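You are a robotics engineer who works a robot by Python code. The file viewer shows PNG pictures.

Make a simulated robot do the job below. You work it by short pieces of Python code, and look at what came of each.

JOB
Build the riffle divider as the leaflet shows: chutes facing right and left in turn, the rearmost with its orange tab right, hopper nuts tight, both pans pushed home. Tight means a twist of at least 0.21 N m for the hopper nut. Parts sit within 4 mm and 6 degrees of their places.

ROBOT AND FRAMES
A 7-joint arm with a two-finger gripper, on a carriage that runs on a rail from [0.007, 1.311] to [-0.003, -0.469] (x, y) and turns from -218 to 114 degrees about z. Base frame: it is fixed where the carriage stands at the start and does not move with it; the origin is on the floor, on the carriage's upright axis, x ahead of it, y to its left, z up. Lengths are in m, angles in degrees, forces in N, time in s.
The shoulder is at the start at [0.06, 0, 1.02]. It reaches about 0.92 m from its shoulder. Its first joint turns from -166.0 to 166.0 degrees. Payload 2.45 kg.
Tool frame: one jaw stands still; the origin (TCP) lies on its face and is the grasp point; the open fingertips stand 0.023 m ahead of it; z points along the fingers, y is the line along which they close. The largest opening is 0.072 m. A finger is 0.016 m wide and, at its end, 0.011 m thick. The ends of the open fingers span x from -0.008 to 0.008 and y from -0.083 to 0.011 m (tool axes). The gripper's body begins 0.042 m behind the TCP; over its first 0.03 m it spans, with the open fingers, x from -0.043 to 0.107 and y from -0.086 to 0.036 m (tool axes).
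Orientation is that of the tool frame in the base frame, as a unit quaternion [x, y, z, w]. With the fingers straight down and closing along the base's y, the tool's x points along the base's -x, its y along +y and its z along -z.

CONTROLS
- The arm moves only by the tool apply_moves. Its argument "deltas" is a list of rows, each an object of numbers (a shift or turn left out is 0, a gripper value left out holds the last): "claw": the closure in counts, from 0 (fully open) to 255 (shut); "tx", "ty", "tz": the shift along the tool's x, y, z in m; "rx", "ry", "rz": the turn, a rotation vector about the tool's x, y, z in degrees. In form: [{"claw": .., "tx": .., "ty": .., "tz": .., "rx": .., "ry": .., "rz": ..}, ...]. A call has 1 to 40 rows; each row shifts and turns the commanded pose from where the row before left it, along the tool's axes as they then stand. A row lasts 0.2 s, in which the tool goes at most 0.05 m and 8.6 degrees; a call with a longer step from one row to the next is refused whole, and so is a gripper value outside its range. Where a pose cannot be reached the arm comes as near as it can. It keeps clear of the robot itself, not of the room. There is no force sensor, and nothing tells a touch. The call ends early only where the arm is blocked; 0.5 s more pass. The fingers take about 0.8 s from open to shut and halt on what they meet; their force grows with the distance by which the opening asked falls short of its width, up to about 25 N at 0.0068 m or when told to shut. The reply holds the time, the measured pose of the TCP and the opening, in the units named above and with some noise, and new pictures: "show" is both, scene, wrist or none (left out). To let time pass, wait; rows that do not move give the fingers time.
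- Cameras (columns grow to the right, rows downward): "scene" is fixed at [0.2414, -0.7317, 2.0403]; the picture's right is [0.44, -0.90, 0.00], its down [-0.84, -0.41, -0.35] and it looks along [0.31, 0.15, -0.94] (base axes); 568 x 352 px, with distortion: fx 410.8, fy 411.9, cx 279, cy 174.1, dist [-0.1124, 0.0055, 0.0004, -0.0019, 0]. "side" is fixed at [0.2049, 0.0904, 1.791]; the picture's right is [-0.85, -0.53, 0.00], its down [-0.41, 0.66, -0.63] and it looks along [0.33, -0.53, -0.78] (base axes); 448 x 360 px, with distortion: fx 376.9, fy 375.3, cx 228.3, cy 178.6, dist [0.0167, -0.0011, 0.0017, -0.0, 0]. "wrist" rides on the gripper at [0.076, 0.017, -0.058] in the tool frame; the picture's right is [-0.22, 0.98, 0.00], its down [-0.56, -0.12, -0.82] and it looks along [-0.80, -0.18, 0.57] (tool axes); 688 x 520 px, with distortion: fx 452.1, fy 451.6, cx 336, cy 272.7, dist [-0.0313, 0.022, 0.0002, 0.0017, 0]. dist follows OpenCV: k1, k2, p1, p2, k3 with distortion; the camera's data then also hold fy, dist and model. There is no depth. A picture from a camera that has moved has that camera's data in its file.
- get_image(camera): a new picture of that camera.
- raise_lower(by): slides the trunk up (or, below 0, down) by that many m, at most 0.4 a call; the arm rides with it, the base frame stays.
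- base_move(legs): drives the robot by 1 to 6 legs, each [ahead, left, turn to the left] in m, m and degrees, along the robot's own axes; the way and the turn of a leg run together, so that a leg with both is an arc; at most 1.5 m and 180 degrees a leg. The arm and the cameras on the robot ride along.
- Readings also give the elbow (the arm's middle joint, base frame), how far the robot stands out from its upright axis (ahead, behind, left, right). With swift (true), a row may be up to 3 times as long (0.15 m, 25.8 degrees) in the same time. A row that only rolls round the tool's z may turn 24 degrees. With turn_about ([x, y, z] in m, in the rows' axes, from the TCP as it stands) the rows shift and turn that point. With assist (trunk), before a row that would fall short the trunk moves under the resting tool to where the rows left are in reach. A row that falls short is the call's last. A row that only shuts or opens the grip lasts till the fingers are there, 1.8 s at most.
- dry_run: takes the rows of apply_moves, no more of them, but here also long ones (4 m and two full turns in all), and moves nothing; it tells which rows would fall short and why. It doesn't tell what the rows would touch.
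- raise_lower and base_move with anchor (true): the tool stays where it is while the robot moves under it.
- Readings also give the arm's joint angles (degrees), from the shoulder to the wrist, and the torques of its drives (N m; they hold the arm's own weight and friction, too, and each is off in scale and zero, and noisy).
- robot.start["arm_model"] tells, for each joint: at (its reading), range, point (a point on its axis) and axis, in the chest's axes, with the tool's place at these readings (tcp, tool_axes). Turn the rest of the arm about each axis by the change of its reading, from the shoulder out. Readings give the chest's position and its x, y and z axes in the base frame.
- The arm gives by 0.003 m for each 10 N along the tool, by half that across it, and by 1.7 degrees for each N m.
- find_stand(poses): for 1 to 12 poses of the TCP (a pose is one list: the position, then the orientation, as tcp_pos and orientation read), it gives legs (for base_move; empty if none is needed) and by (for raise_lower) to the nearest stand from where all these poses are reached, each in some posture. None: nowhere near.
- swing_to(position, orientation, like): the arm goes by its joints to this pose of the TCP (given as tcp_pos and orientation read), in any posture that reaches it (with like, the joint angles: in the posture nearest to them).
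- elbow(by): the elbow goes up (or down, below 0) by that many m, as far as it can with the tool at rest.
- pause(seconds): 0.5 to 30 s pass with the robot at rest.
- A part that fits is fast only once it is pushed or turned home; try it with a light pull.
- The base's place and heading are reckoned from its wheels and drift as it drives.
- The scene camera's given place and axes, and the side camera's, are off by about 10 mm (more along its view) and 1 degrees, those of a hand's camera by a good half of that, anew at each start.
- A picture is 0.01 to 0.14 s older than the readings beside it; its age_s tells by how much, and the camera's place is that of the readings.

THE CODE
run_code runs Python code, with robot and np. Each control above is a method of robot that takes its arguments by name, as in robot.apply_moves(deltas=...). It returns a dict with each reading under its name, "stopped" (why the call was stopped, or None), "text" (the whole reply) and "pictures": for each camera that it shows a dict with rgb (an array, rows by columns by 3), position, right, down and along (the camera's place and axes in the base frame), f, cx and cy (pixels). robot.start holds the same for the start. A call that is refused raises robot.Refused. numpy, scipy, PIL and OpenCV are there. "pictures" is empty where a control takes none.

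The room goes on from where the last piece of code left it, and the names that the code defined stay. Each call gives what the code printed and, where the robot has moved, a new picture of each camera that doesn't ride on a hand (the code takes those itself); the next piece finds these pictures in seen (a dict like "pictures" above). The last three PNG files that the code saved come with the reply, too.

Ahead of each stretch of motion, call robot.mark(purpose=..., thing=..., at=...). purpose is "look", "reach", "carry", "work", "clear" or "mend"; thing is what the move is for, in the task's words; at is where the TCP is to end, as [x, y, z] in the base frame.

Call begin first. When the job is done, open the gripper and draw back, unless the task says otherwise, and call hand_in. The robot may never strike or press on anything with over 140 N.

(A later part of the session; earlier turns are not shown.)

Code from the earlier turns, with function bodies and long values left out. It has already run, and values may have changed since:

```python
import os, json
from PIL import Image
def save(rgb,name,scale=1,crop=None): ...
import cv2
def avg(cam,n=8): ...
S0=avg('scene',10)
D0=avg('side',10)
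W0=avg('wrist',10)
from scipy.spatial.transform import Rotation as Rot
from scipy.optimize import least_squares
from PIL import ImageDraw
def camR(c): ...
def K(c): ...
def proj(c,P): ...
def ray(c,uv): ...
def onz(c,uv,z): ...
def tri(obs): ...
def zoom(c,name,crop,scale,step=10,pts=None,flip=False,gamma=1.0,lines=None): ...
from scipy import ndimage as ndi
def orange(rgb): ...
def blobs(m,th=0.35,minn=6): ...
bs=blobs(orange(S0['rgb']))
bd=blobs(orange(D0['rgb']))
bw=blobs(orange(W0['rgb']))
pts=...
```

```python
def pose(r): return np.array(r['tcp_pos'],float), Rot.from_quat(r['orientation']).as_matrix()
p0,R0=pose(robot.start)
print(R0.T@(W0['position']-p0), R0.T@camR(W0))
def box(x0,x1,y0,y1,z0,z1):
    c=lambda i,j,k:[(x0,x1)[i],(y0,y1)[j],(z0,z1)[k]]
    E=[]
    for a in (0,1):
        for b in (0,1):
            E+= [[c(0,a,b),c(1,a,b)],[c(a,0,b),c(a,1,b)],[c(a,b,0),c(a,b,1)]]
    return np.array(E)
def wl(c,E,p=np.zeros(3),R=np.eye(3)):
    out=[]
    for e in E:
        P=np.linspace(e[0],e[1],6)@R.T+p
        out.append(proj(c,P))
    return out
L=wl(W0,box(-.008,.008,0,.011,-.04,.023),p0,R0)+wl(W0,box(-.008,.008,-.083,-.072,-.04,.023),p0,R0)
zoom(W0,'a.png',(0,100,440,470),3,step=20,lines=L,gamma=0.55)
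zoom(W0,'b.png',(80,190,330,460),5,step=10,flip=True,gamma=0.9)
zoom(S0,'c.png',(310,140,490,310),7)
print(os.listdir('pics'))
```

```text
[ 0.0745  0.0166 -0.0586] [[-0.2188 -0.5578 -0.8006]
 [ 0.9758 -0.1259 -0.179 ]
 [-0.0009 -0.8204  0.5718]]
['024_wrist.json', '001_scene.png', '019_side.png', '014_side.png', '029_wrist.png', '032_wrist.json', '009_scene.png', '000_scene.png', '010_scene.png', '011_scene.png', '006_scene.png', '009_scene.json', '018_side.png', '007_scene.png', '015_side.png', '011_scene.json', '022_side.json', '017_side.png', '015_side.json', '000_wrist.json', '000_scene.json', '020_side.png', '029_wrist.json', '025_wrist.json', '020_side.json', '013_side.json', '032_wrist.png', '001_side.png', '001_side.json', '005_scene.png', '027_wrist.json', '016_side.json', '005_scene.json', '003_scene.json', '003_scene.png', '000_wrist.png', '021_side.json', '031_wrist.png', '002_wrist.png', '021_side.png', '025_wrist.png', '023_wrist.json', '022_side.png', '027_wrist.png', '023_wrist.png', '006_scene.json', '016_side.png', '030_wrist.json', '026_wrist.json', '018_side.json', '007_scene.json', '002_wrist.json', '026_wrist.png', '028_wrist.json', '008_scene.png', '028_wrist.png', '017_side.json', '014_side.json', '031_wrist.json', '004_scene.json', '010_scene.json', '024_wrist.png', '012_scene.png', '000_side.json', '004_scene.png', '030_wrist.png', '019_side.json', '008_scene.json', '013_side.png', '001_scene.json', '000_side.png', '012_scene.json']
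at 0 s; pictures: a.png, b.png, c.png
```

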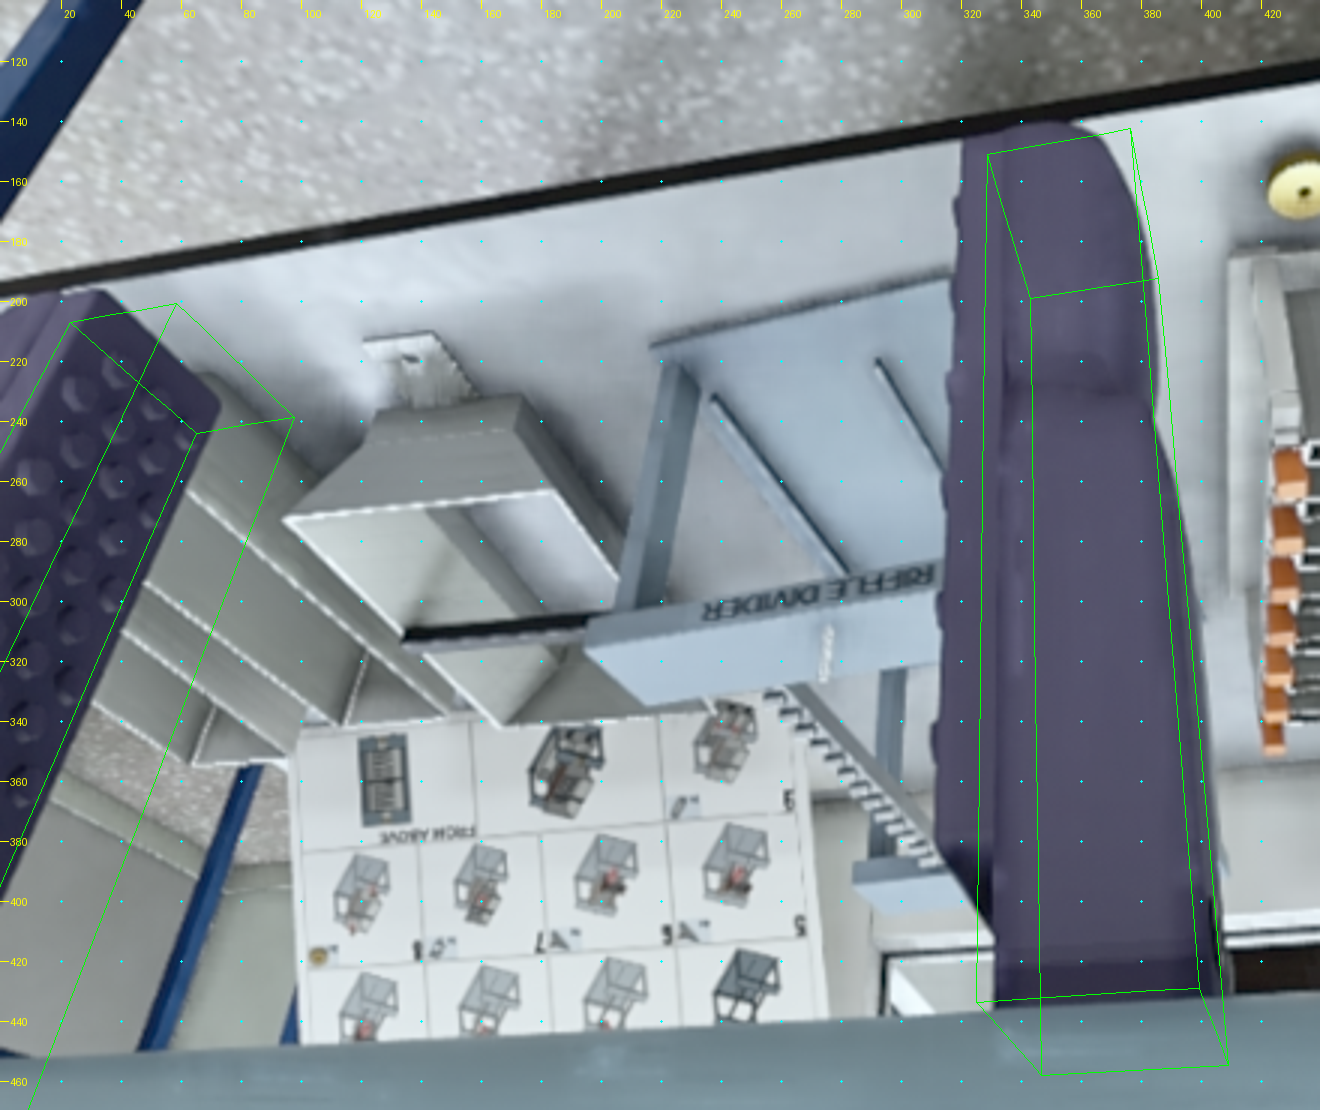

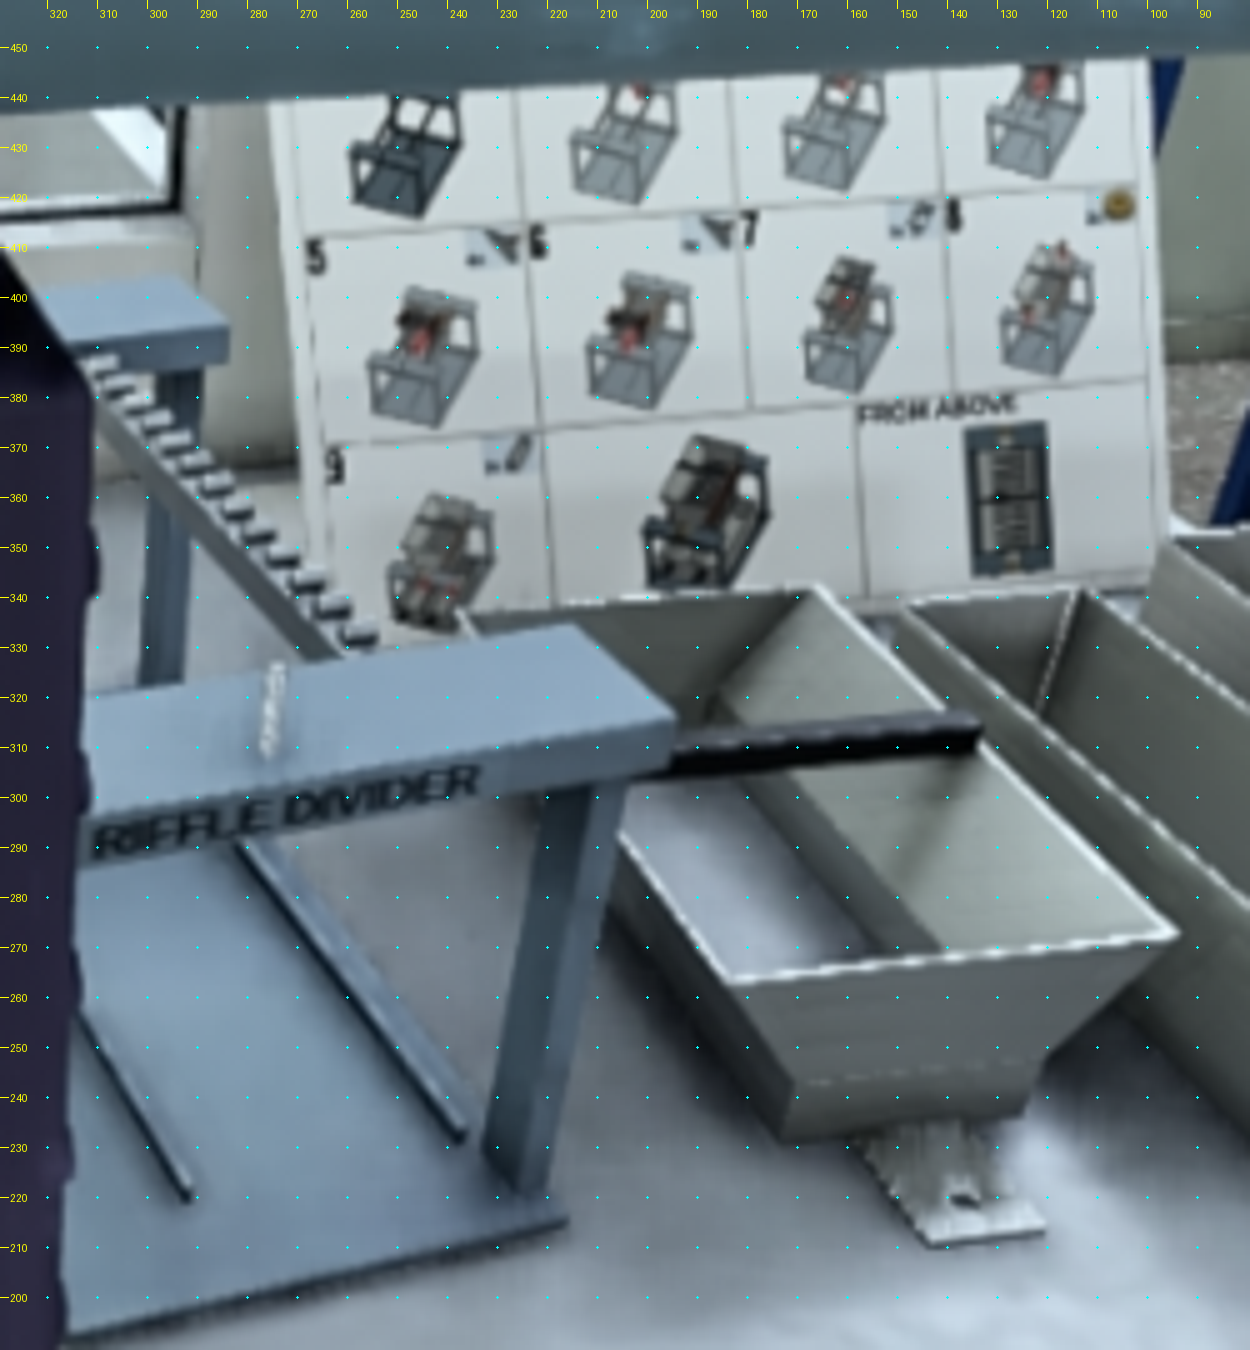

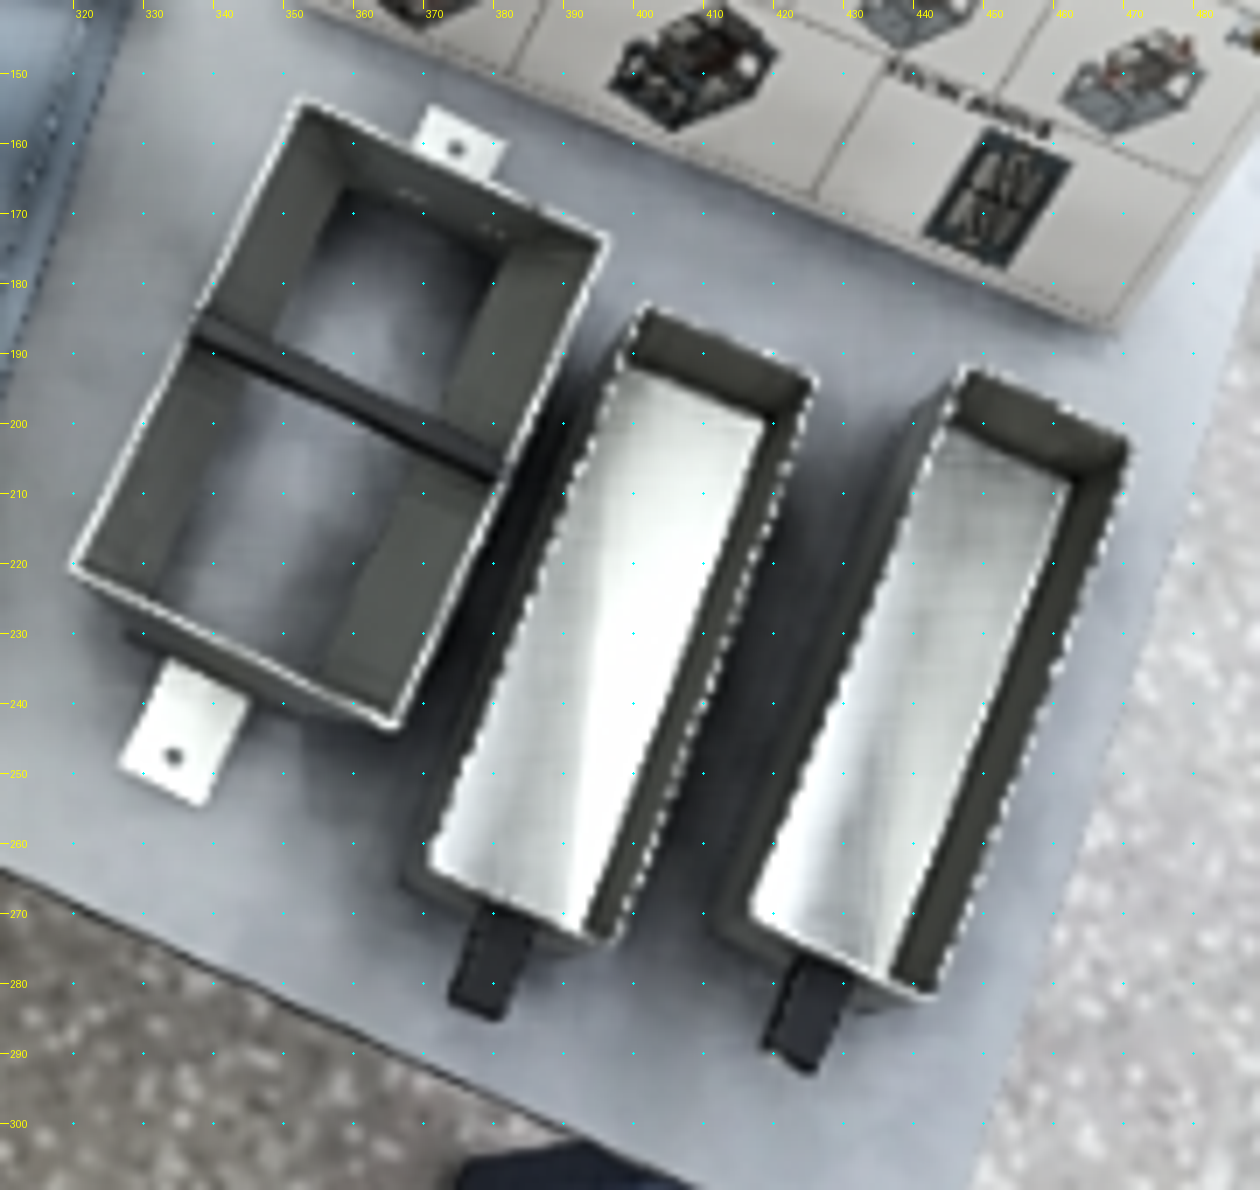

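```python
for i in [0,2,23,24,25,26]:
    j=json.load(open('pics/%03d_wrist.json'%i)); print(j)
tS_A=[(150.7,138.66),(158.45,127.95),(165.93,117.07),(173.57,106.34),(180.76,96.47),(188.04,86.29),(194.93,77.03)]
tS_B=[(208.77,168.86),(216.21,157.07),(223.89,146.22),(231.21,135.34),(238.07,124.4),(245.31,114.04),(252.2,103.6)]
tD_B=[b[:2] for b in bd[:7]][::-1]; tD_A=[b[:2] for b in bd[7:]][::-1]
tW_A=[(602.76,242.15),(591.7,263.01),(582.44,281.01),(574.18,297.14),(566.4,311.2),(559.2,324.6),(552.8,336.8)]
tW_B=[(429.75,256.89),(428.7,276.5),(427.6,293)]
P3=dict(pts)
for i in range(7):
    P3['A%d'%i]=[(S0,tS_A[i]),(D0,tD_A[i]),(W0,tW_A[i])]
    P3['B%d'%i]=[(S0,tS_B[i]),(D0,tD_B[i])]+([(W0,tW_B[i])] if i<3 else [])
P3['hopF']=[(S0,(334.3,247.4)),(D0,(286.5,157)),(W0,(136.5,219.3))]
P3['hopFR']=[(S0,(365.6,243.4)),(D0,(289.5,128.3)),(W0,(94,273))]
P3['hopFL']=[(S0,(319.6,220.6)),(W0,(183.5,263.3))]
P3['hopBR']=[(S0,(396.2,173.6)),(D0,(234.3,104.5)),(W0,(166.5,342))]
P3['hopBL']=[(S0,(352.6,153.8)),(D0,(212,126)),(W0,(237.5,337))]
P3['barR']=[(S0,(381.5,204.5)),(D0,(260.5,114)),(W0,(134,315.5))]
def adj(c,x):
    q=dict(c); R=Rot.from_rotvec(x[3:6]).as_matrix()@camR(c)
    q['position']=c['position']+x[:3]; q['right'],q['down'],q['along']=R.T; return q
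names=list(P3); X0=np.array([tri(P3[k])[0] for k in names])
def res(x):
    cs={id(S0):adj(S0,x[:6]),id(D0):adj(D0,x[6:12]),id(W0):adj(W0,x[12:18])}
    X=x[18:].reshape(-1,3); r=[]
    for k,P in zip(names,X):
        for c,uv in P3[k]: r+=list((proj(cs[id(c)],P)[0]-uv)/0.5)
    r+=list(x[0:3]/.008)+list(x[3:6]/.011)+list(x[6:9]/.008)+list(x[9:12]/.011)+list(x[12:15]/.004)+list(x[15:18]/.006)
    # level
    d=dict(zip(names,X))
    for grp in (['A%d'%i for i in range(7)]+['B%d'%i for i in range(7)],[k for k in names if k[0]=='f']):
        z=np.array([d[k][2] for k in grp]); r+=list((z-z.mean())/.002)
    return np.array(r)
o=least_squares(res,np.r_[np.zeros(18),X0.ravel()],loss='soft_l1')
print(o.cost,o.x[:18].reshape(3,6))
G0=dict(zip(names,o.x[18:].reshape(-1,3)))
for k,v in G0.items(): print(k,v)
S1=adj(S0,o.x[:6]); D1=adj(D0,o.x[6:12]); W1=adj(W0,o.x[12:18])
```

```text
{'position': [0.0634, -0.3863, 1.2552], 'right': [0.2188, 0.9758, -0.001], 'down': [0.5578, -0.1242, 0.8206], 'along': [0.8006, -0.1801, -0.5715], 'f': 452.1, 'cx': 336.0, 'cy': 272.7, 'fy': 451.6, 'dist': [-0.0313, 0.022, 0.0002, 0.0017, 0], 'model': 'radial', 'age_s': 0.025}
{'position': [0.0634, -0.3863, 1.2552], 'right': [0.2188, 0.9758, -0.001], 'down': [0.5578, -0.1242, 0.8206], 'along': [0.8006, -0.1801, -0.5715], 'f': 452.1, 'cx': 336.0, 'cy': 272.7, 'fy': 451.6, 'dist': [-0.0313, 0.022, 0.0002, 0.0017, 0], 'model': 'radial', 'age_s': 0.025}
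{'position': [0.0634, -0.3863, 1.2552], 'right': [0.2188, 0.9758, -0.001], 'down': [0.5578, -0.1242, 0.8206], 'along': [0.8006, -0.1801, -0.5715], 'f': 452.1, 'cx': 336.0, 'cy': 272.7, 'fy': 451.6, 'dist': [-0.0313, 0.022, 0.0002, 0.0017, 0], 'model': 'radial', 'age_s': 0.025}
{'position': [0.0634, -0.3863, 1.2552], 'right': [0.2188, 0.9758, -0.001], 'down': [0.5578, -0.1242, 0.8206], 'along': [0.8006, -0.1801, -0.5715], 'f': 452.1, 'cx': 336.0, 'cy': 272.7, 'fy': 451.6, 'dist': [-0.0313, 0.022, 0.0002, 0.0017, 0], 'model': 'radial', 'age_s': 0.025}
{'position': [0.0634, -0.3863, 1.2552], 'right': [0.2188, 0.9758, -0.001], 'down': [0.5578, -0.1242, 0.8206], 'along': [0.8006, -0.1801, -0.5715], 'f': 452.1, 'cx': 336.0, 'cy': 272.7, 'fy': 451.6, 'dist': [-0.0313, 0.022, 0.0002, 0.0017, 0], 'model': 'radial', 'age_s': 0.025}
{'position': [0.0634, -0.3863, 1.2552], 'right': [0.2188, 0.9758, -0.001], 'down': [0.5578, -0.1242, 0.8206], 'along': [0.8006, -0.1801, -0.5715], 'f': 452.1, 'cx': 336.0, 'cy': 272.7, 'fy': 451.6, 'dist': [-0.0313, 0.022, 0.0002, 0.0017, 0], 'model': 'radial', 'age_s': 0.025}
20.4911900881915 [[-0.0007 -0.0046 -0.0029 -0.0007  0.0104 -0.0301]
 [-0.0046 -0.0025  0.0054 -0.0004 -0.0049 -0.005 ]
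 [ 0.0012  0.0017 -0.0004 -0.0021  0.0098  0.0056]]
nutL [ 0.4832 -0.2514  0.7999]
nutR [ 0.4772 -0.3465  0.8002]
fFL [ 0.4993 -0.4574  0.964 ]
fFR [ 0.5218 -0.6739  0.9644]
fFRin [ 0.5705 -0.6685  0.966 ]
fFLin [ 0.5509 -0.4518  0.9655]
fBL [ 0.8413 -0.4245  0.9659]
fBLin [ 0.7908 -0.4308  0.9645]
fBR [ 0.8614 -0.6401  0.9654]
fBRin [ 0.8128 -0.6453  0.964 ]
studF [ 0.5223 -0.5632  0.9897]
studB [ 0.8399 -0.5331  0.9902]
baseFR [ 0.5218 -0.6733  0.7889]
baseFL [ 0.5    -0.4559  0.7926]
A0 [ 0.5533 -0.1574  0.9024]
B0 [ 0.5401 -0.3672  0.9023]
A1 [ 0.5951 -0.161   0.9032]
B1 [ 0.5821 -0.3709  0.9038]
A2 [ 0.6368 -0.1638  0.9034]
B2 [ 0.6236 -0.3745  0.9035]
A3 [ 0.6787 -0.1665  0.9035]
B3 [ 0.6653 -0.379   0.9035]
A4 [ 0.7202 -0.1696  0.9031]
B4 [ 0.7065 -0.3818  0.9036]
A5 [ 0.7618 -0.1729  0.9033]
B5 [ 0.7487 -0.3864  0.904 ]
A6 [ 0.8028 -0.1762  0.9039]
B6 [ 0.7902 -0.39    0.9039]
hopF [ 0.5026 -0.7976  0.7891]
hopFR [ 0.5363 -0.8732  0.8559]
hopFL [ 0.5439 -0.725   0.8547]
hopBR [ 0.777  -0.8851  0.8543]
hopBL [ 0.7821 -0.7372  0.8559]
barR [ 0.6579 -0.8782  0.8628]
at 0 s; pictures: none, as the robot has not moved
```

```python
AM=robot.start['arm_model']
JAT=np.array(AM['at']); JP=np.array(AM['point']); JA=np.array(AM['axis']); JA/=np.linalg.norm(JA,axis=1,keepdims=True); JR=np.array(AM['range'])
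TA=np.array(AM['tool_axes']).T; u,_,vt=np.linalg.svd(TA); TA=u@vt; TT=np.array(AM['tcp'])
def fk(q,chest=np.zeros(3),Rc=np.eye(3),full=False):
    R=np.eye(3); t=np.zeros(3); Ps=[];As=[]
    for i in range(7):
        Ps.append(Rc@(R@JP[i]+t)+chest); As.append(Rc@R@JA[i])
        Ri=Rot.from_rotvec(JA[i]*np.radians(q[i]-JAT[i])).as_matrix()
        t=t+R@(JP[i]-Ri@JP[i]); R=R@Ri
    p=Rc@(R@TT+t)+chest; RR=Rc@R@TA
    return (p,RR,np.array(Ps),np.array(As)) if full else (p,RR)
def ik(p,R,q0,chest,Rc=np.eye(3),it=100):
    q=np.array(q0,float)
    for _ in range(it):
        pp,RR,Ps,As=fk(q,chest,Rc,True)
        e=np.r_[p-pp,0.3*Rot.from_matrix(R@RR.T).as_rotvec()]
        if np.linalg.norm(e)<1e-5: break
        J=np.vstack([np.cross(As,pp-Ps).T,0.3*As.T])
        dq=J.T@np.linalg.solve(J@J.T+1e-4*np.eye(6),e)
        dq=np.degrees(dq); m=np.abs(dq).max()
        if m>10: dq*=10/m
        q=np.clip(q+dq,JR[:,0],JR[:,1])
    return q,np.linalg.norm(e)
RA=np.diag([-1.,1,-1])
def Rz(a): return Rot.from_euler('z',a,degrees=True).as_matrix()
def Ry(a): return Rot.from_euler('y',a,degrees=True).as_matrix()
def Rx(a): return Rot.from_euler('x',a,degrees=True).as_matrix()
def ori(yaw,lean=0):
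    # lean>0: fingers point away from the camera side (camera goes down)
    return Rz(yaw)@Ry(-lean)@RA
def quat(R): return list(Rot.from_matrix(R).as_quat())
print(ori(0,20))
for nm,p,R in [('studB v',[0.84,-0.533+.018,0.995],ori(0)),('studB 20',[0.84,-0.515,0.995],ori(0,20)),('studB 30',[0.84,-0.515,0.995],ori(0,30)),('slot v',[0.795,-0.58,1.0],ori(5)),('slot 10',[0.795,-0.58,1.09],ori(5,10)),('slot 180',[0.795,-0.60,1.09],ori(185,-15)),('rackA6',[0.803,-0.17,0.93],ori(0,0))]:
    try: print(nm,robot.find_stand(poses=[list(p)+quat(R)])['text'])
    except Exception as e: print(nm,e)
for q4 in (2,10,20,30,40):
    q=JAT.copy(); q[3]=q4; p,R,Ps,As=fk(q,full=True); print(q4,np.linalg.norm(Ps[5]-Ps[1]))
```

```text
[[-0.9397  0.      0.342 ]
 [ 0.      1.      0.    ]
 [-0.342   0.     -0.9397]]
studB v legs: None
by: None
studB 20 legs: None
by: None
studB 30 legs: None
by: None
slot v legs: None
by: None
slot 10 legs: None
by: None
slot 180 legs: None
by: None
rackA6 legs: None
by: None
2 0.7312991419294121
10 0.7339941486711209
20 0.7323961581889801
30 0.725293365258685
40 0.7127418892460948
at 0 s; pictures: scene, side
```

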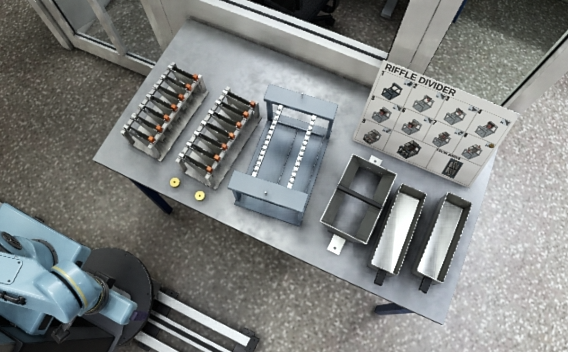

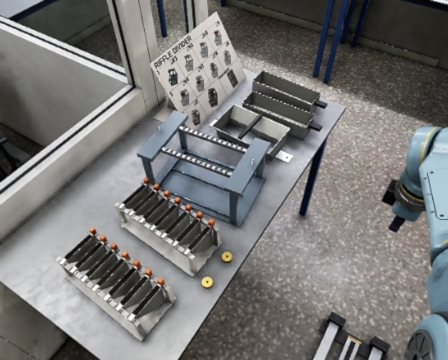

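```python
def fs(ps):
    r=robot.find_stand(poses=[[float(v) for v in list(p)+quat(R)] for p,R in ps]); return r['text'].replace('\n',' | ')
for x in (0.55,0.65,0.7,0.74,0.77):
    print(x,fs([([x,-0.55,1.0],ori(0))]))
for l in (30,40,50,60,80):
    print('lean',l,fs([([0.84,-0.52,1.0],ori(0,l))]), '||', fs([([0.84,-0.55,1.0],ori(180,-l))]))
```

```text
0.55 legs: [[-0.0017, -0.3053, 0.0]] | by: 0.0
0.65 legs: [[-0.0025, -0.4666, 0.0]] | by: 0.0
0.7 legs: [[-0.0025, -0.4666, 0.0]] | by: 0.0
0.74 legs: None | by: None
0.77 legs: None | by: None
lean 30 legs: None | by: None || legs: None | by: None
lean 40 legs: [[-0.0024, -0.45, 0.0]] | by: 0.0 || legs: [[-0.0025, -0.4666, 0.0]] | by: 0.0
lean 50 legs: [[-0.0024, -0.45, 0.0]] | by: 0.0 || legs: [[-0.0025, -0.4666, 0.0]] | by: 0.0
lean 60 legs: [[-0.0024, -0.45, 0.0]] | by: 0.0 || legs: [[-0.0025, -0.4666, 0.0]] | by: 0.0
lean 80 legs: [[-0.0024, -0.45, 0.0]] | by: 0.0 || legs: [[-0.0025, -0.4666, 0.0]] | by: 0.0
at 0 s; pictures: scene, side
```

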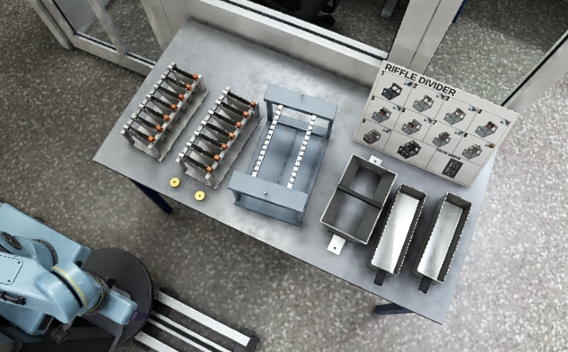

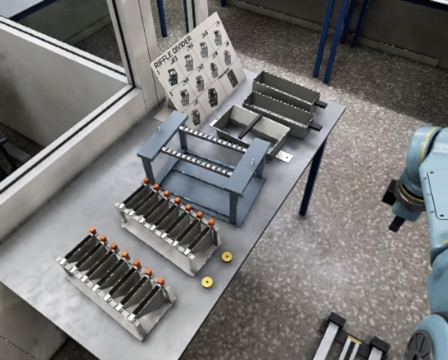

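```python
def row(p0,R0,p1,R1,claw=None):
    t=R0.T@(np.array(p1)-p0); w=Rot.from_matrix(R0.T@R1).as_rotvec(degrees=True)
    d=dict(tx=float(t[0]),ty=float(t[1]),tz=float(t[2]),rx=float(w[0]),ry=float(w[1]),rz=float(w[2]))
    if claw is not None: d['claw']=int(round(claw))
    return d
def rows_of(ps,p,R):
    out=[]
    for e in ps:
        out.append(row(p,R,e[0],e[1],e[2] if len(e)>2 else None)); p,R=np.array(e[0],float),e[1]
    return out
ps=[([0.5,-0.2,1.0],ori(0)),([0.6,0,0.9],ori(0))]+[([x,0,0.9],ori(0)) for x in np.arange(0.70,0.82,0.01)]
r=robot.dry_run(deltas=rows_of(ps,p0,R0)); print(r['text']); print({k:v for k,v in r.items() if k not in('text','pictures')})
```

```text
would fall short: row 13, 14 (row 13: the arm is stretched; short by 0.01 m and 0.0 degrees; no clear posture reaches the last pose from here; it does with the tool turned by [0.0, -30.0, 0.0] degrees about the base axes; with assist the robot looks for a place from which the rows are in reach)
{'stopped': None, 'would fall short': 'row 13, 14 (row 13: the arm is stretched; short by 0.01 m and 0.0 degrees; no clear posture reaches the last pose from here; it does with the tool turned by [0.0, -30.0, 0.0] degrees about the base axes; with assist the robot looks for a place from which the rows are in reach)'}
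at 0 s; pictures: scene, side
```

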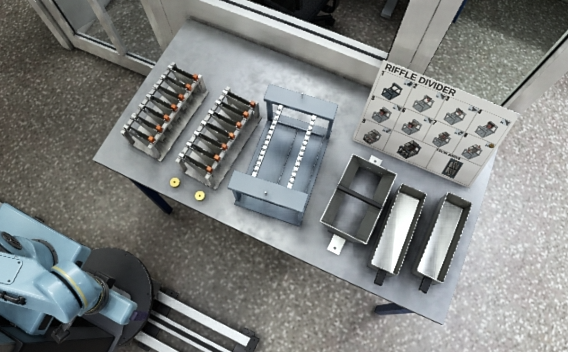

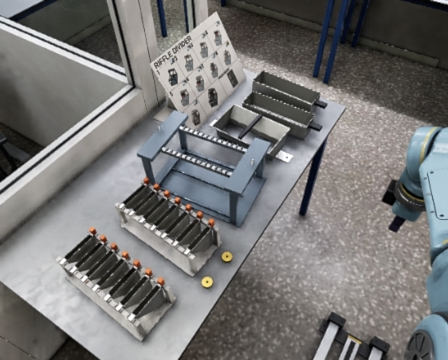

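```python
LOG=[]
robot.mark(purpose='reach',thing='first chute',at=[0.136,-0.868,1.28])
r=robot.base_move(legs=[[-0.0025,-0.465,0]]); print(r['text'])
r=robot.raise_lower(by=0.08); print(r['text'])
w=robot.get_image(camera='wrist')['pictures']['wrist']
print({k:v for k,v in w.items() if k!='rgb'})
save(w['rgb'][::-1,::-1],'a.png',2)
```

```text
time: 2.9
tcp_pos: [0.1348, -0.8658, 1.1974]
orientation: [0.001, 1.0, 0.0, 0.0]
grip_width: 0.0718
joint angles: [105.3, 7.8, 29.9, 96.9, -31.0, 91.1, -101.7]
joint torques: [-1.43, -12.28, 0.51, -6.89, 0.2, -0.22, -0.27]
elbow: [0.0549, -0.5517, 1.4168]
trunk travel left (down, up): [-0.503, 0.087]
robot x, y, heading: [0.0004, -0.459, -0.2]
stands out: [0.218, 0.228, 1.983, 0.489]
chest position: [-0.0018, -0.4621, 1.0196]
chest axes: [[1.0, -0.0031, 0.0], [0.0031, 1.0, -0.0001], [0.0, 0.0001, 1.0]]
time: 4.5
tcp_pos: [0.1341, -0.8654, 1.2776]
orientation: [0.001, 1.0, 0.0, 0.0]
grip_width: 0.0718
joint angles: [104.9, 7.7, 29.4, 96.9, -30.9, 91.1, -101.7]
joint torques: [-1.13, -12.72, 0.66, -7.41, 0.04, -0.01, -0.36]
elbow: [0.0529, -0.5546, 1.4974]
trunk travel left (down, up): [-0.583, 0.007]
robot x, y, heading: [0.0004, -0.4595, -0.2]
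stands out: [0.218, 0.228, 1.983, 0.489]
chest position: [-0.0024, -0.4629, 1.0996]
chest axes: [[1.0, -0.0031, 0.0], [0.0031, 1.0, 0.0], [0.0, 0.0, 1.0]]
{'position': array([ 0.0583, -0.8479,  1.3355]), 'right': array([ 0.2204,  0.9755, -0.0007]), 'down': array([ 0.5605, -0.126 ,  0.8185]), 'along': array([ 0.7983, -0.1808, -0.5745]), 'f': 452.1, 'cx': 336.0, 'cy': 272.7, 'fy': 451.6, 'dist': array([-0.0313,  0.022 ,  0.0002,  0.0017,  0.    ]), 'model': 'radial', 'age_s': 0.03}
at 4 s; pictures: scene, side, a.png
```

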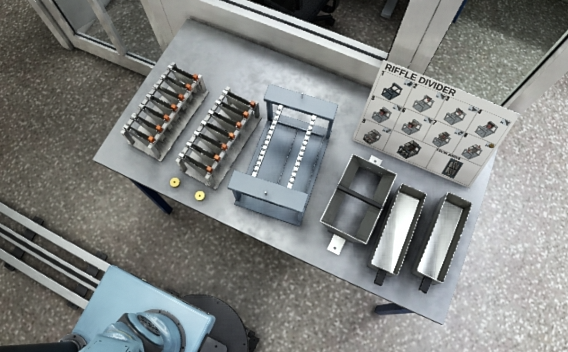

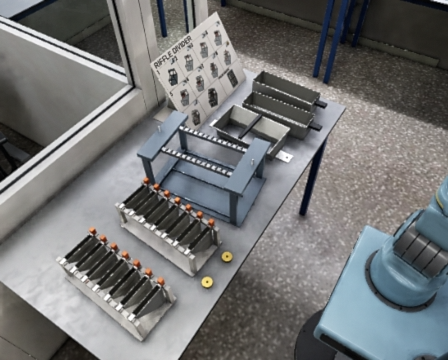

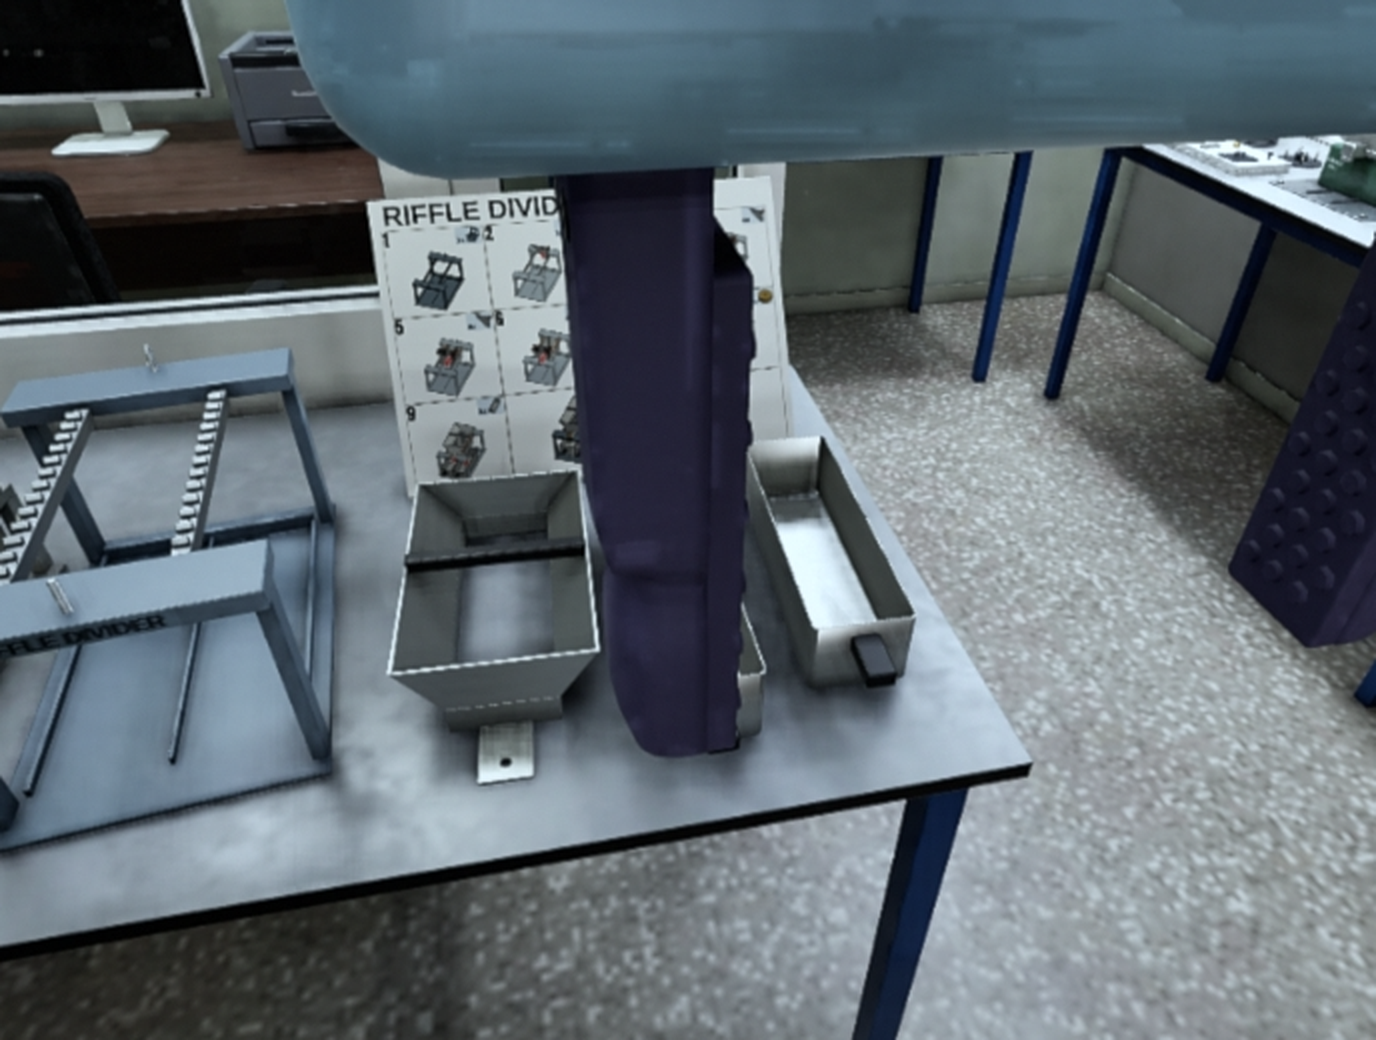

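```python
CH=np.array([-0.002,-0.4625,1.10])
cmd=[np.array([0.1345,-0.8655,1.2775]),Rot.from_quat([0.001,1,0,0]).as_matrix()]
VIEWS=[]; last=r
def slerp(R0,R1,t): return R0@Rot.from_rotvec(t*Rot.from_matrix(R0.T@R1).as_rotvec()).as_matrix()
def lerp(a,b,t): return (a[0]+(b[0]-a[0])*t, slerp(a[1],b[1],t))
def ang(R0,R1): return np.degrees(Rot.from_matrix(R0.T@R1).magnitude())
def plan(wps,start=None,v=0.045,w=8.0,blend=0.03,vend=0.012,vstart=0.015,acc=0.015):
    # wps: list of (p,R[,blend]); returns the poses of the rows, corners rounded, eased at both ends
    P=[(start or cmd)[0:2]]+[(np.array(x[0],float),x[1]) for x in wps]
    B=[0]+[(x[2] if len(x)>2 else blend) for x in wps]
    L=lambda a,b:max(np.linalg.norm(a[0]-b[0]),ang(a[1],b[1])*v/w,1e-9)
    D=[tuple(P[0])]
    def seg(a,b):
        n=max(2,int(L(a,b)/0.002))
        for t in np.linspace(0,1,n+1)[1:]: D.append(lerp(a,b,t))
    cur=P[0]
    for i in range(1,len(P)-1):
        l0,l1=L(P[i-1],P[i]),L(P[i],P[i+1])
        a=lerp(P[i],P[i-1],min(B[i]/l0,0.5)); b=lerp(P[i],P[i+1],min(B[i]/l1,0.5))
        seg(cur,a)
        for t in np.linspace(0,1,21)[1:]: D.append(lerp(lerp(a,P[i],t),lerp(P[i],b,t),t))
        cur=b
    seg(cur,P[-1])
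    s=np.r_[0,np.cumsum([L(D[i],D[i+1]) for i in range(len(D)-1)])]
    vv=np.minimum(v,np.minimum(np.sqrt(min(vstart,v)**2*0.5+2*acc*s),np.sqrt(min(vend,v)**2*0.5+2*acc*(s[-1]-s))))
    T=np.r_[0,np.cumsum(np.diff(s)/(0.5*(vv[1:]+vv[:-1])))]
    n=max(1,int(np.ceil(T[-1]-1e-6))); out=[]
    for t in np.linspace(0,T[-1],n+1)[1:]:
        i=min(np.searchsorted(T,t,side='right')-1,len(D)-2)
        out.append(lerp(D[i],D[i+1],np.clip((t-T[i])/max(T[i+1]-T[i],1e-12),0,1)))
    out[-1]=P[-1]
    return out
def claw_of(wd): return float(np.clip(255*(1-wd/0.072),0,255))
def withclaw(ps,c,at=0):
    ps=[tuple(p) for p in ps]; i=at if at>=0 else len(ps)+at
    ps[i]=(ps[i][0],ps[i][1],c); return ps
def brief(r):
    p,R=pose(r)
    return 't %.1f tcp %s err(mm) %s rot(deg) %s grip %.4f q %s tq %s chest z %.3f stopped %s'%(r['time'],p,np.round((p-cmd[0])*1000,1),np.round(Rot.from_matrix(R@cmd[1].T).as_rotvec(degrees=True),2),r['grip_width'],r['joint angles'],r['joint torques'],r['chest position'][2],r['stopped'])
def check(ps):
    out=[]
    t=robot.dry_run(deltas=rows_of(ps[:40],*cmd))['text']
    return t
def run(ps,tag='',**kw):
    global last
    for i in range(0,len(ps),40):
        part=ps[i:i+40]
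        r=robot.apply_moves(deltas=rows_of(part,*cmd),**kw); last=r
        cmd[0],cmd[1]=np.array(part[-1][0],float),part[-1][1]
        LOG.append(dict(tag=tag,cmd=(cmd[0].copy(),cmd[1].copy()),r={k:v for k,v in r.items() if k!='pictures'}))
        print(tag,len(part),'rows',brief(r))
        if r['stopped'] or 'short' in r['text']:
            print(r['text']); raise RuntimeError('stopped')
    return r
def snap(tag='',n=3):
    w=avg('wrist',n); w['cmd']=(cmd[0].copy(),cmd[1].copy()); w['meas']=pose(last); w['tag']=tag; w['q']=last['joint angles']; w['grip']=last['grip_width']
    VIEWS.append(w); return w
def show(w,name,scale=2,gamma=0.85,flip=True):
    zoom(w,name,(0,0,688,520),scale,step=0,flip=flip,gamma=gamma)
w=snap('start2')
tgt=(np.array([0.54,-0.63,1.13]),ori(0))
ps=plan([([0.36,-0.80,1.22],ori(0),0.15),tgt])
print(len(ps),check(ps))
robot.mark(purpose='reach',thing='first chute',at=[float(v) for v in tgt[0]])
run(ps,'v1')
w=snap('v1'); show(w,'a.png')
print(w['meas'][1].T@(w['position']-w['meas'][0]))
```

```text
13 every row is in reach
v1 13 rows t 7.5 tcp [ 0.5417 -0.6289  1.1299] err(mm) [ 1.7  1.1 -0.1] rot(deg) [ 0.    0.   -0.11] grip 0.0718 q [45.6, 31.0, 39.3, 94.9, -42.0, 73.0, -20.2] tq [-1.13, -19.14, 2.85, -5.75, 0.15, -0.06, -0.35] chest z 1.100 stopped None
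[ 0.0748  0.0185 -0.0591]
at 7 s; pictures: scene, side, a.png
```

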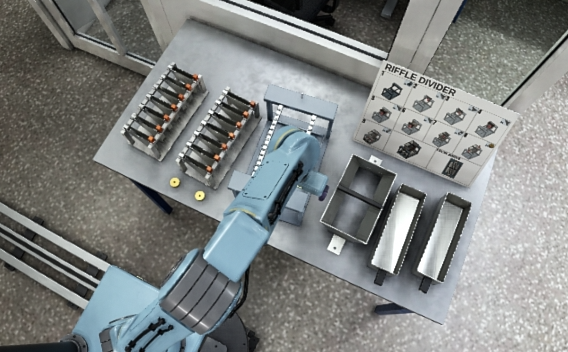

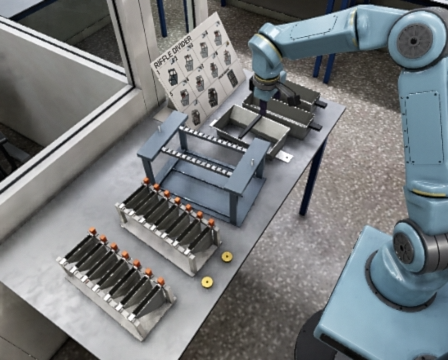

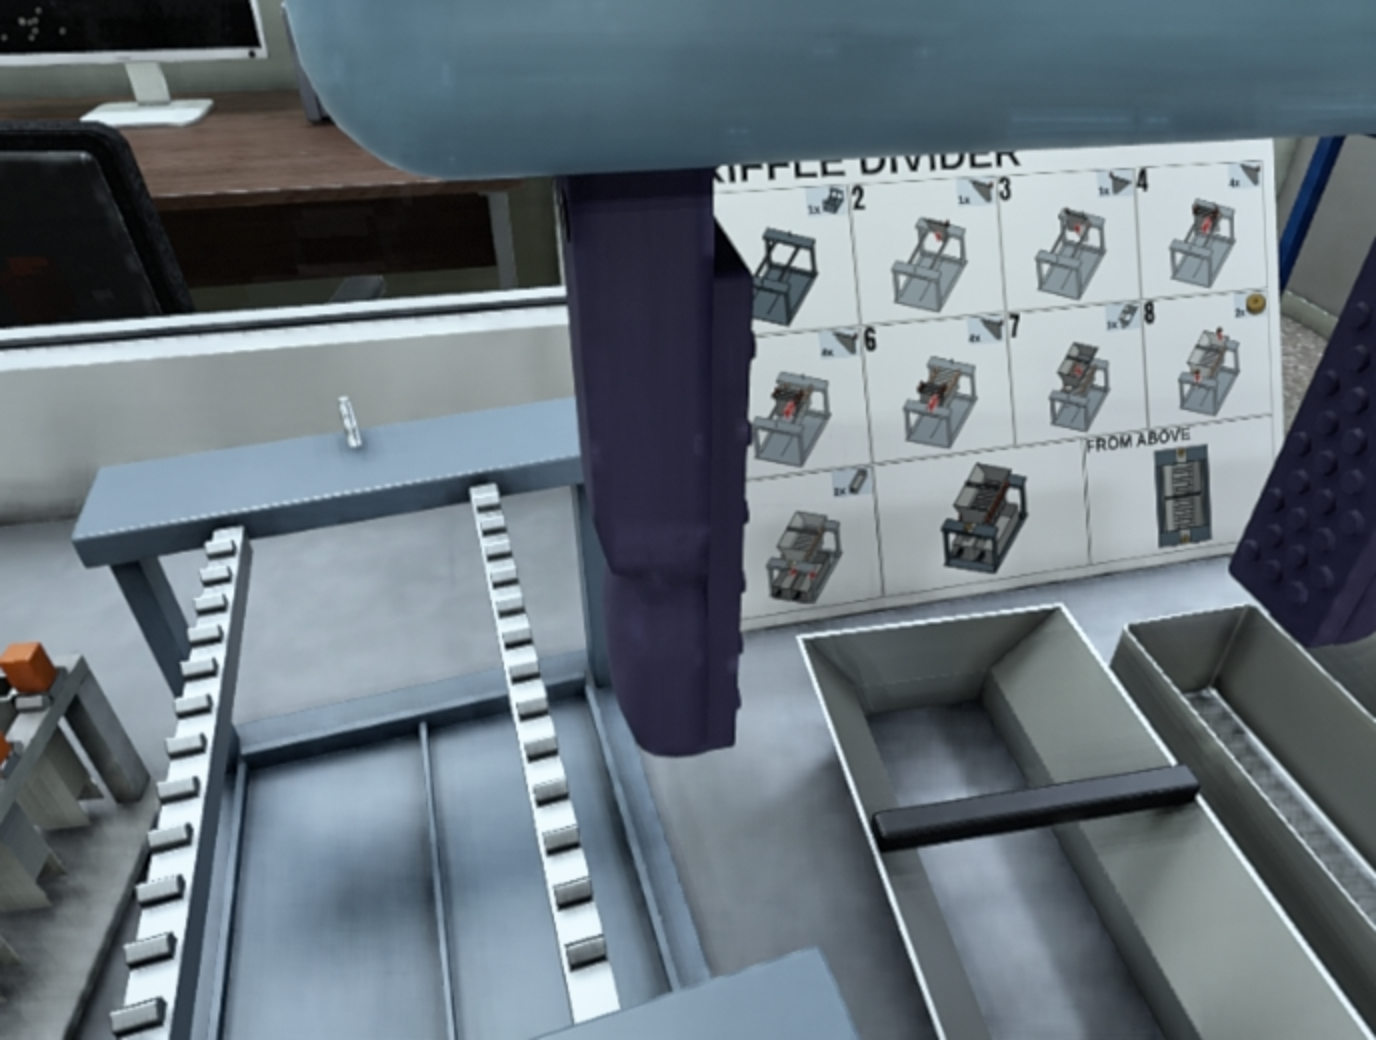

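```python
V1=VIEWS[-1]
zoom(V1,'a.png',(40,200,330,450),5,step=0,flip=True)
zoom(V1,'b.png',(540,0,688,280),5,flip=True)
zoom(V1,'c.png',(360,0,530,330),4,flip=True)
```

```text
at 7 s; pictures: a.png, b.png, c.png
```

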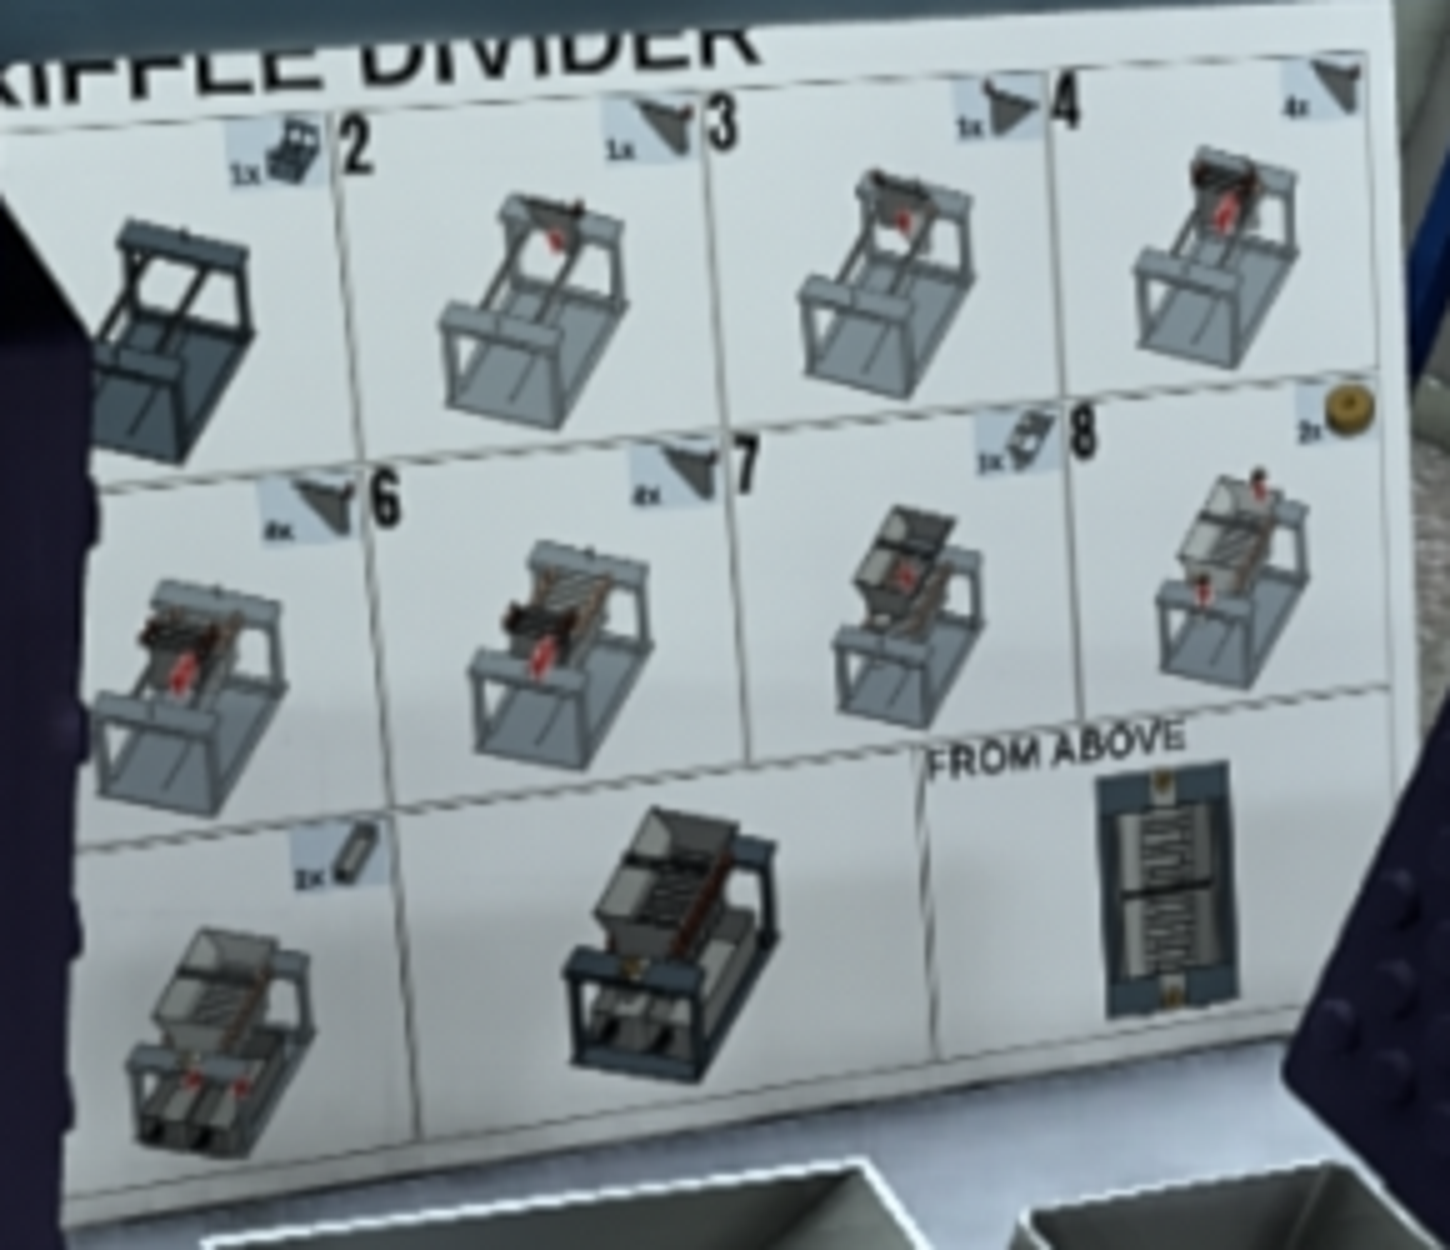

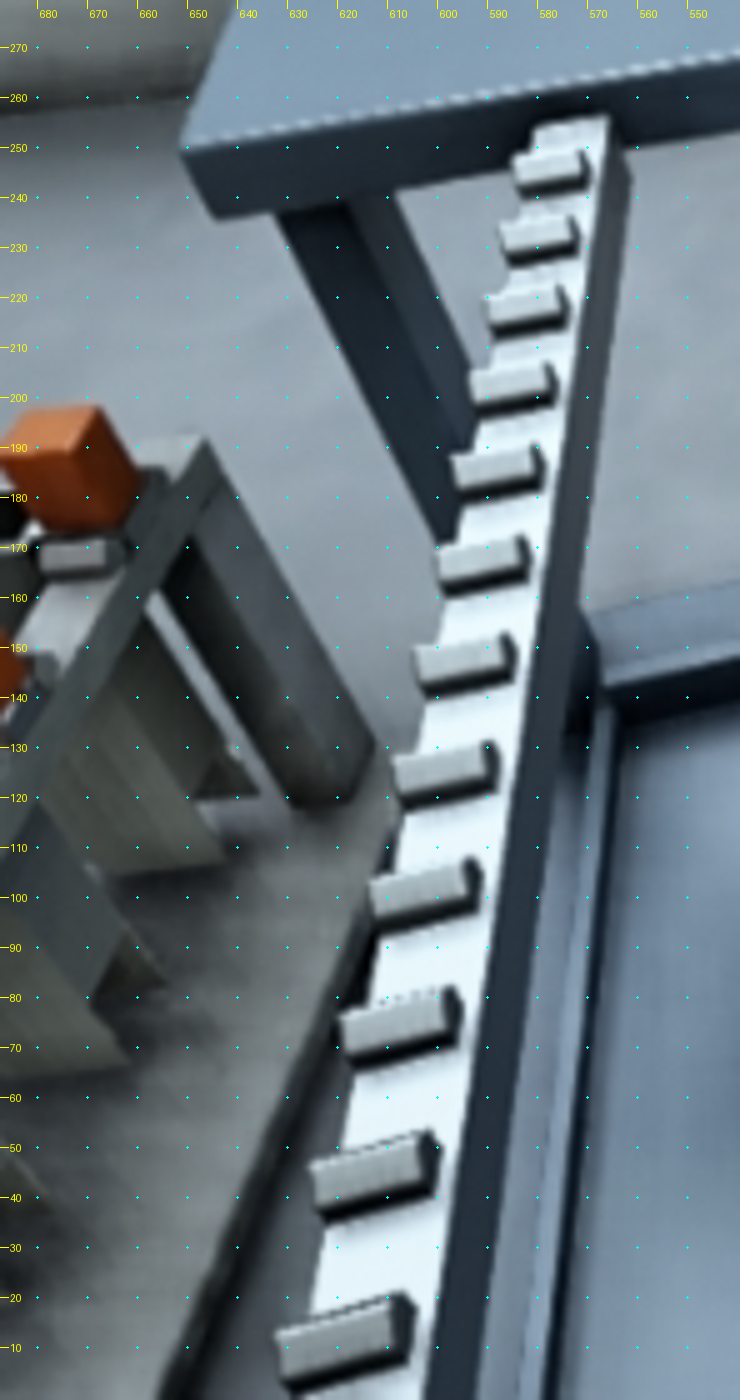

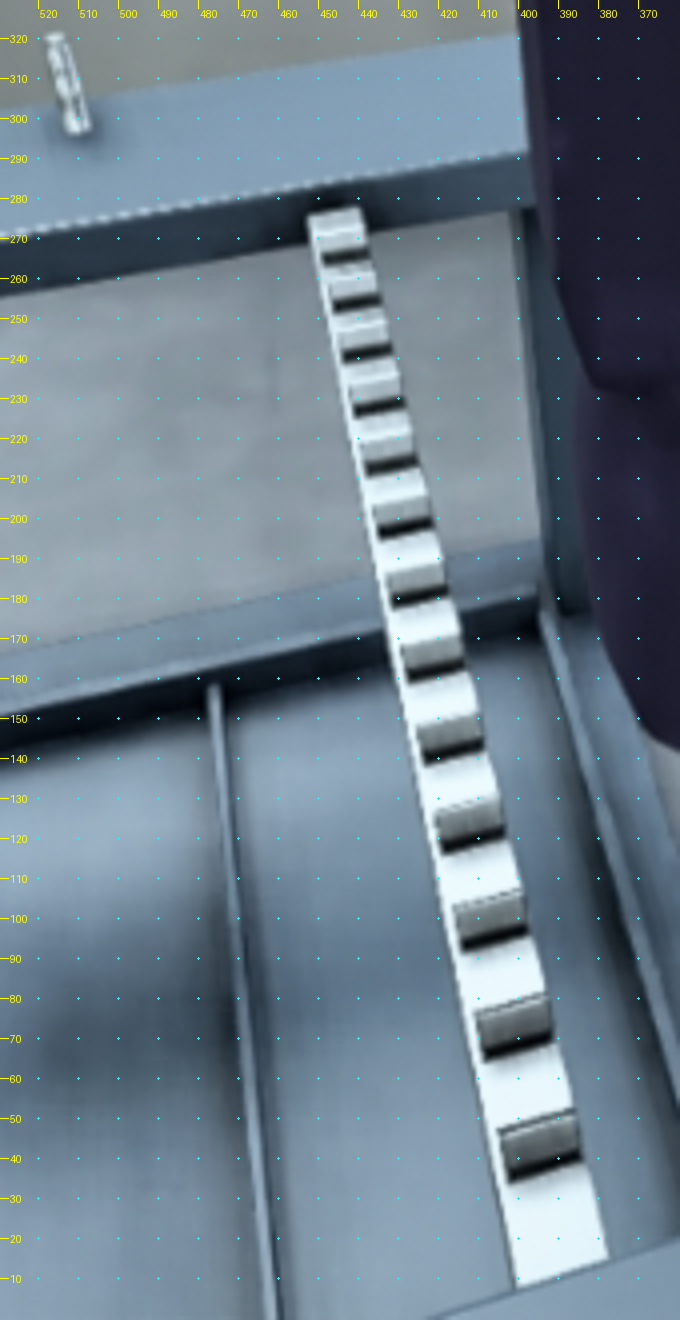

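```python
tgt=(np.array([0.56,-0.43,1.07]),ori(-3,0))
ps=plan([tgt]); 
robot.mark(purpose='reach',thing='first chute',at=[float(v) for v in tgt[0]])
run(ps,'v2')
V2=w=snap('v2'); show(w,'a.png')
print(w['meas'][1].T@(w['position']-w['meas'][0]), w['cmd'][1].T@(w['position']-w['cmd'][0]))
zoom(w,'b.png',(380,0,620,260),5,flip=True,gamma=0.8)
```

```text
v2 7 rows t 9.4 tcp [ 0.5612 -0.4295  1.07  ] err(mm) [1.2 0.5 0. ] rot(deg) [-0.46  0.01 -0.32] grip 0.0718 q [23.0, 34.9, 39.1, 101.0, -43.9, 63.1, 13.3] tq [-1.3, -19.38, 3.44, -5.67, 0.16, 0.22, -0.24] chest z 1.100 stopped None
[ 0.0754  0.0162 -0.059 ] [ 0.0741  0.0176 -0.0589]
at 9 s; pictures: scene, side, a.png, b.png
```

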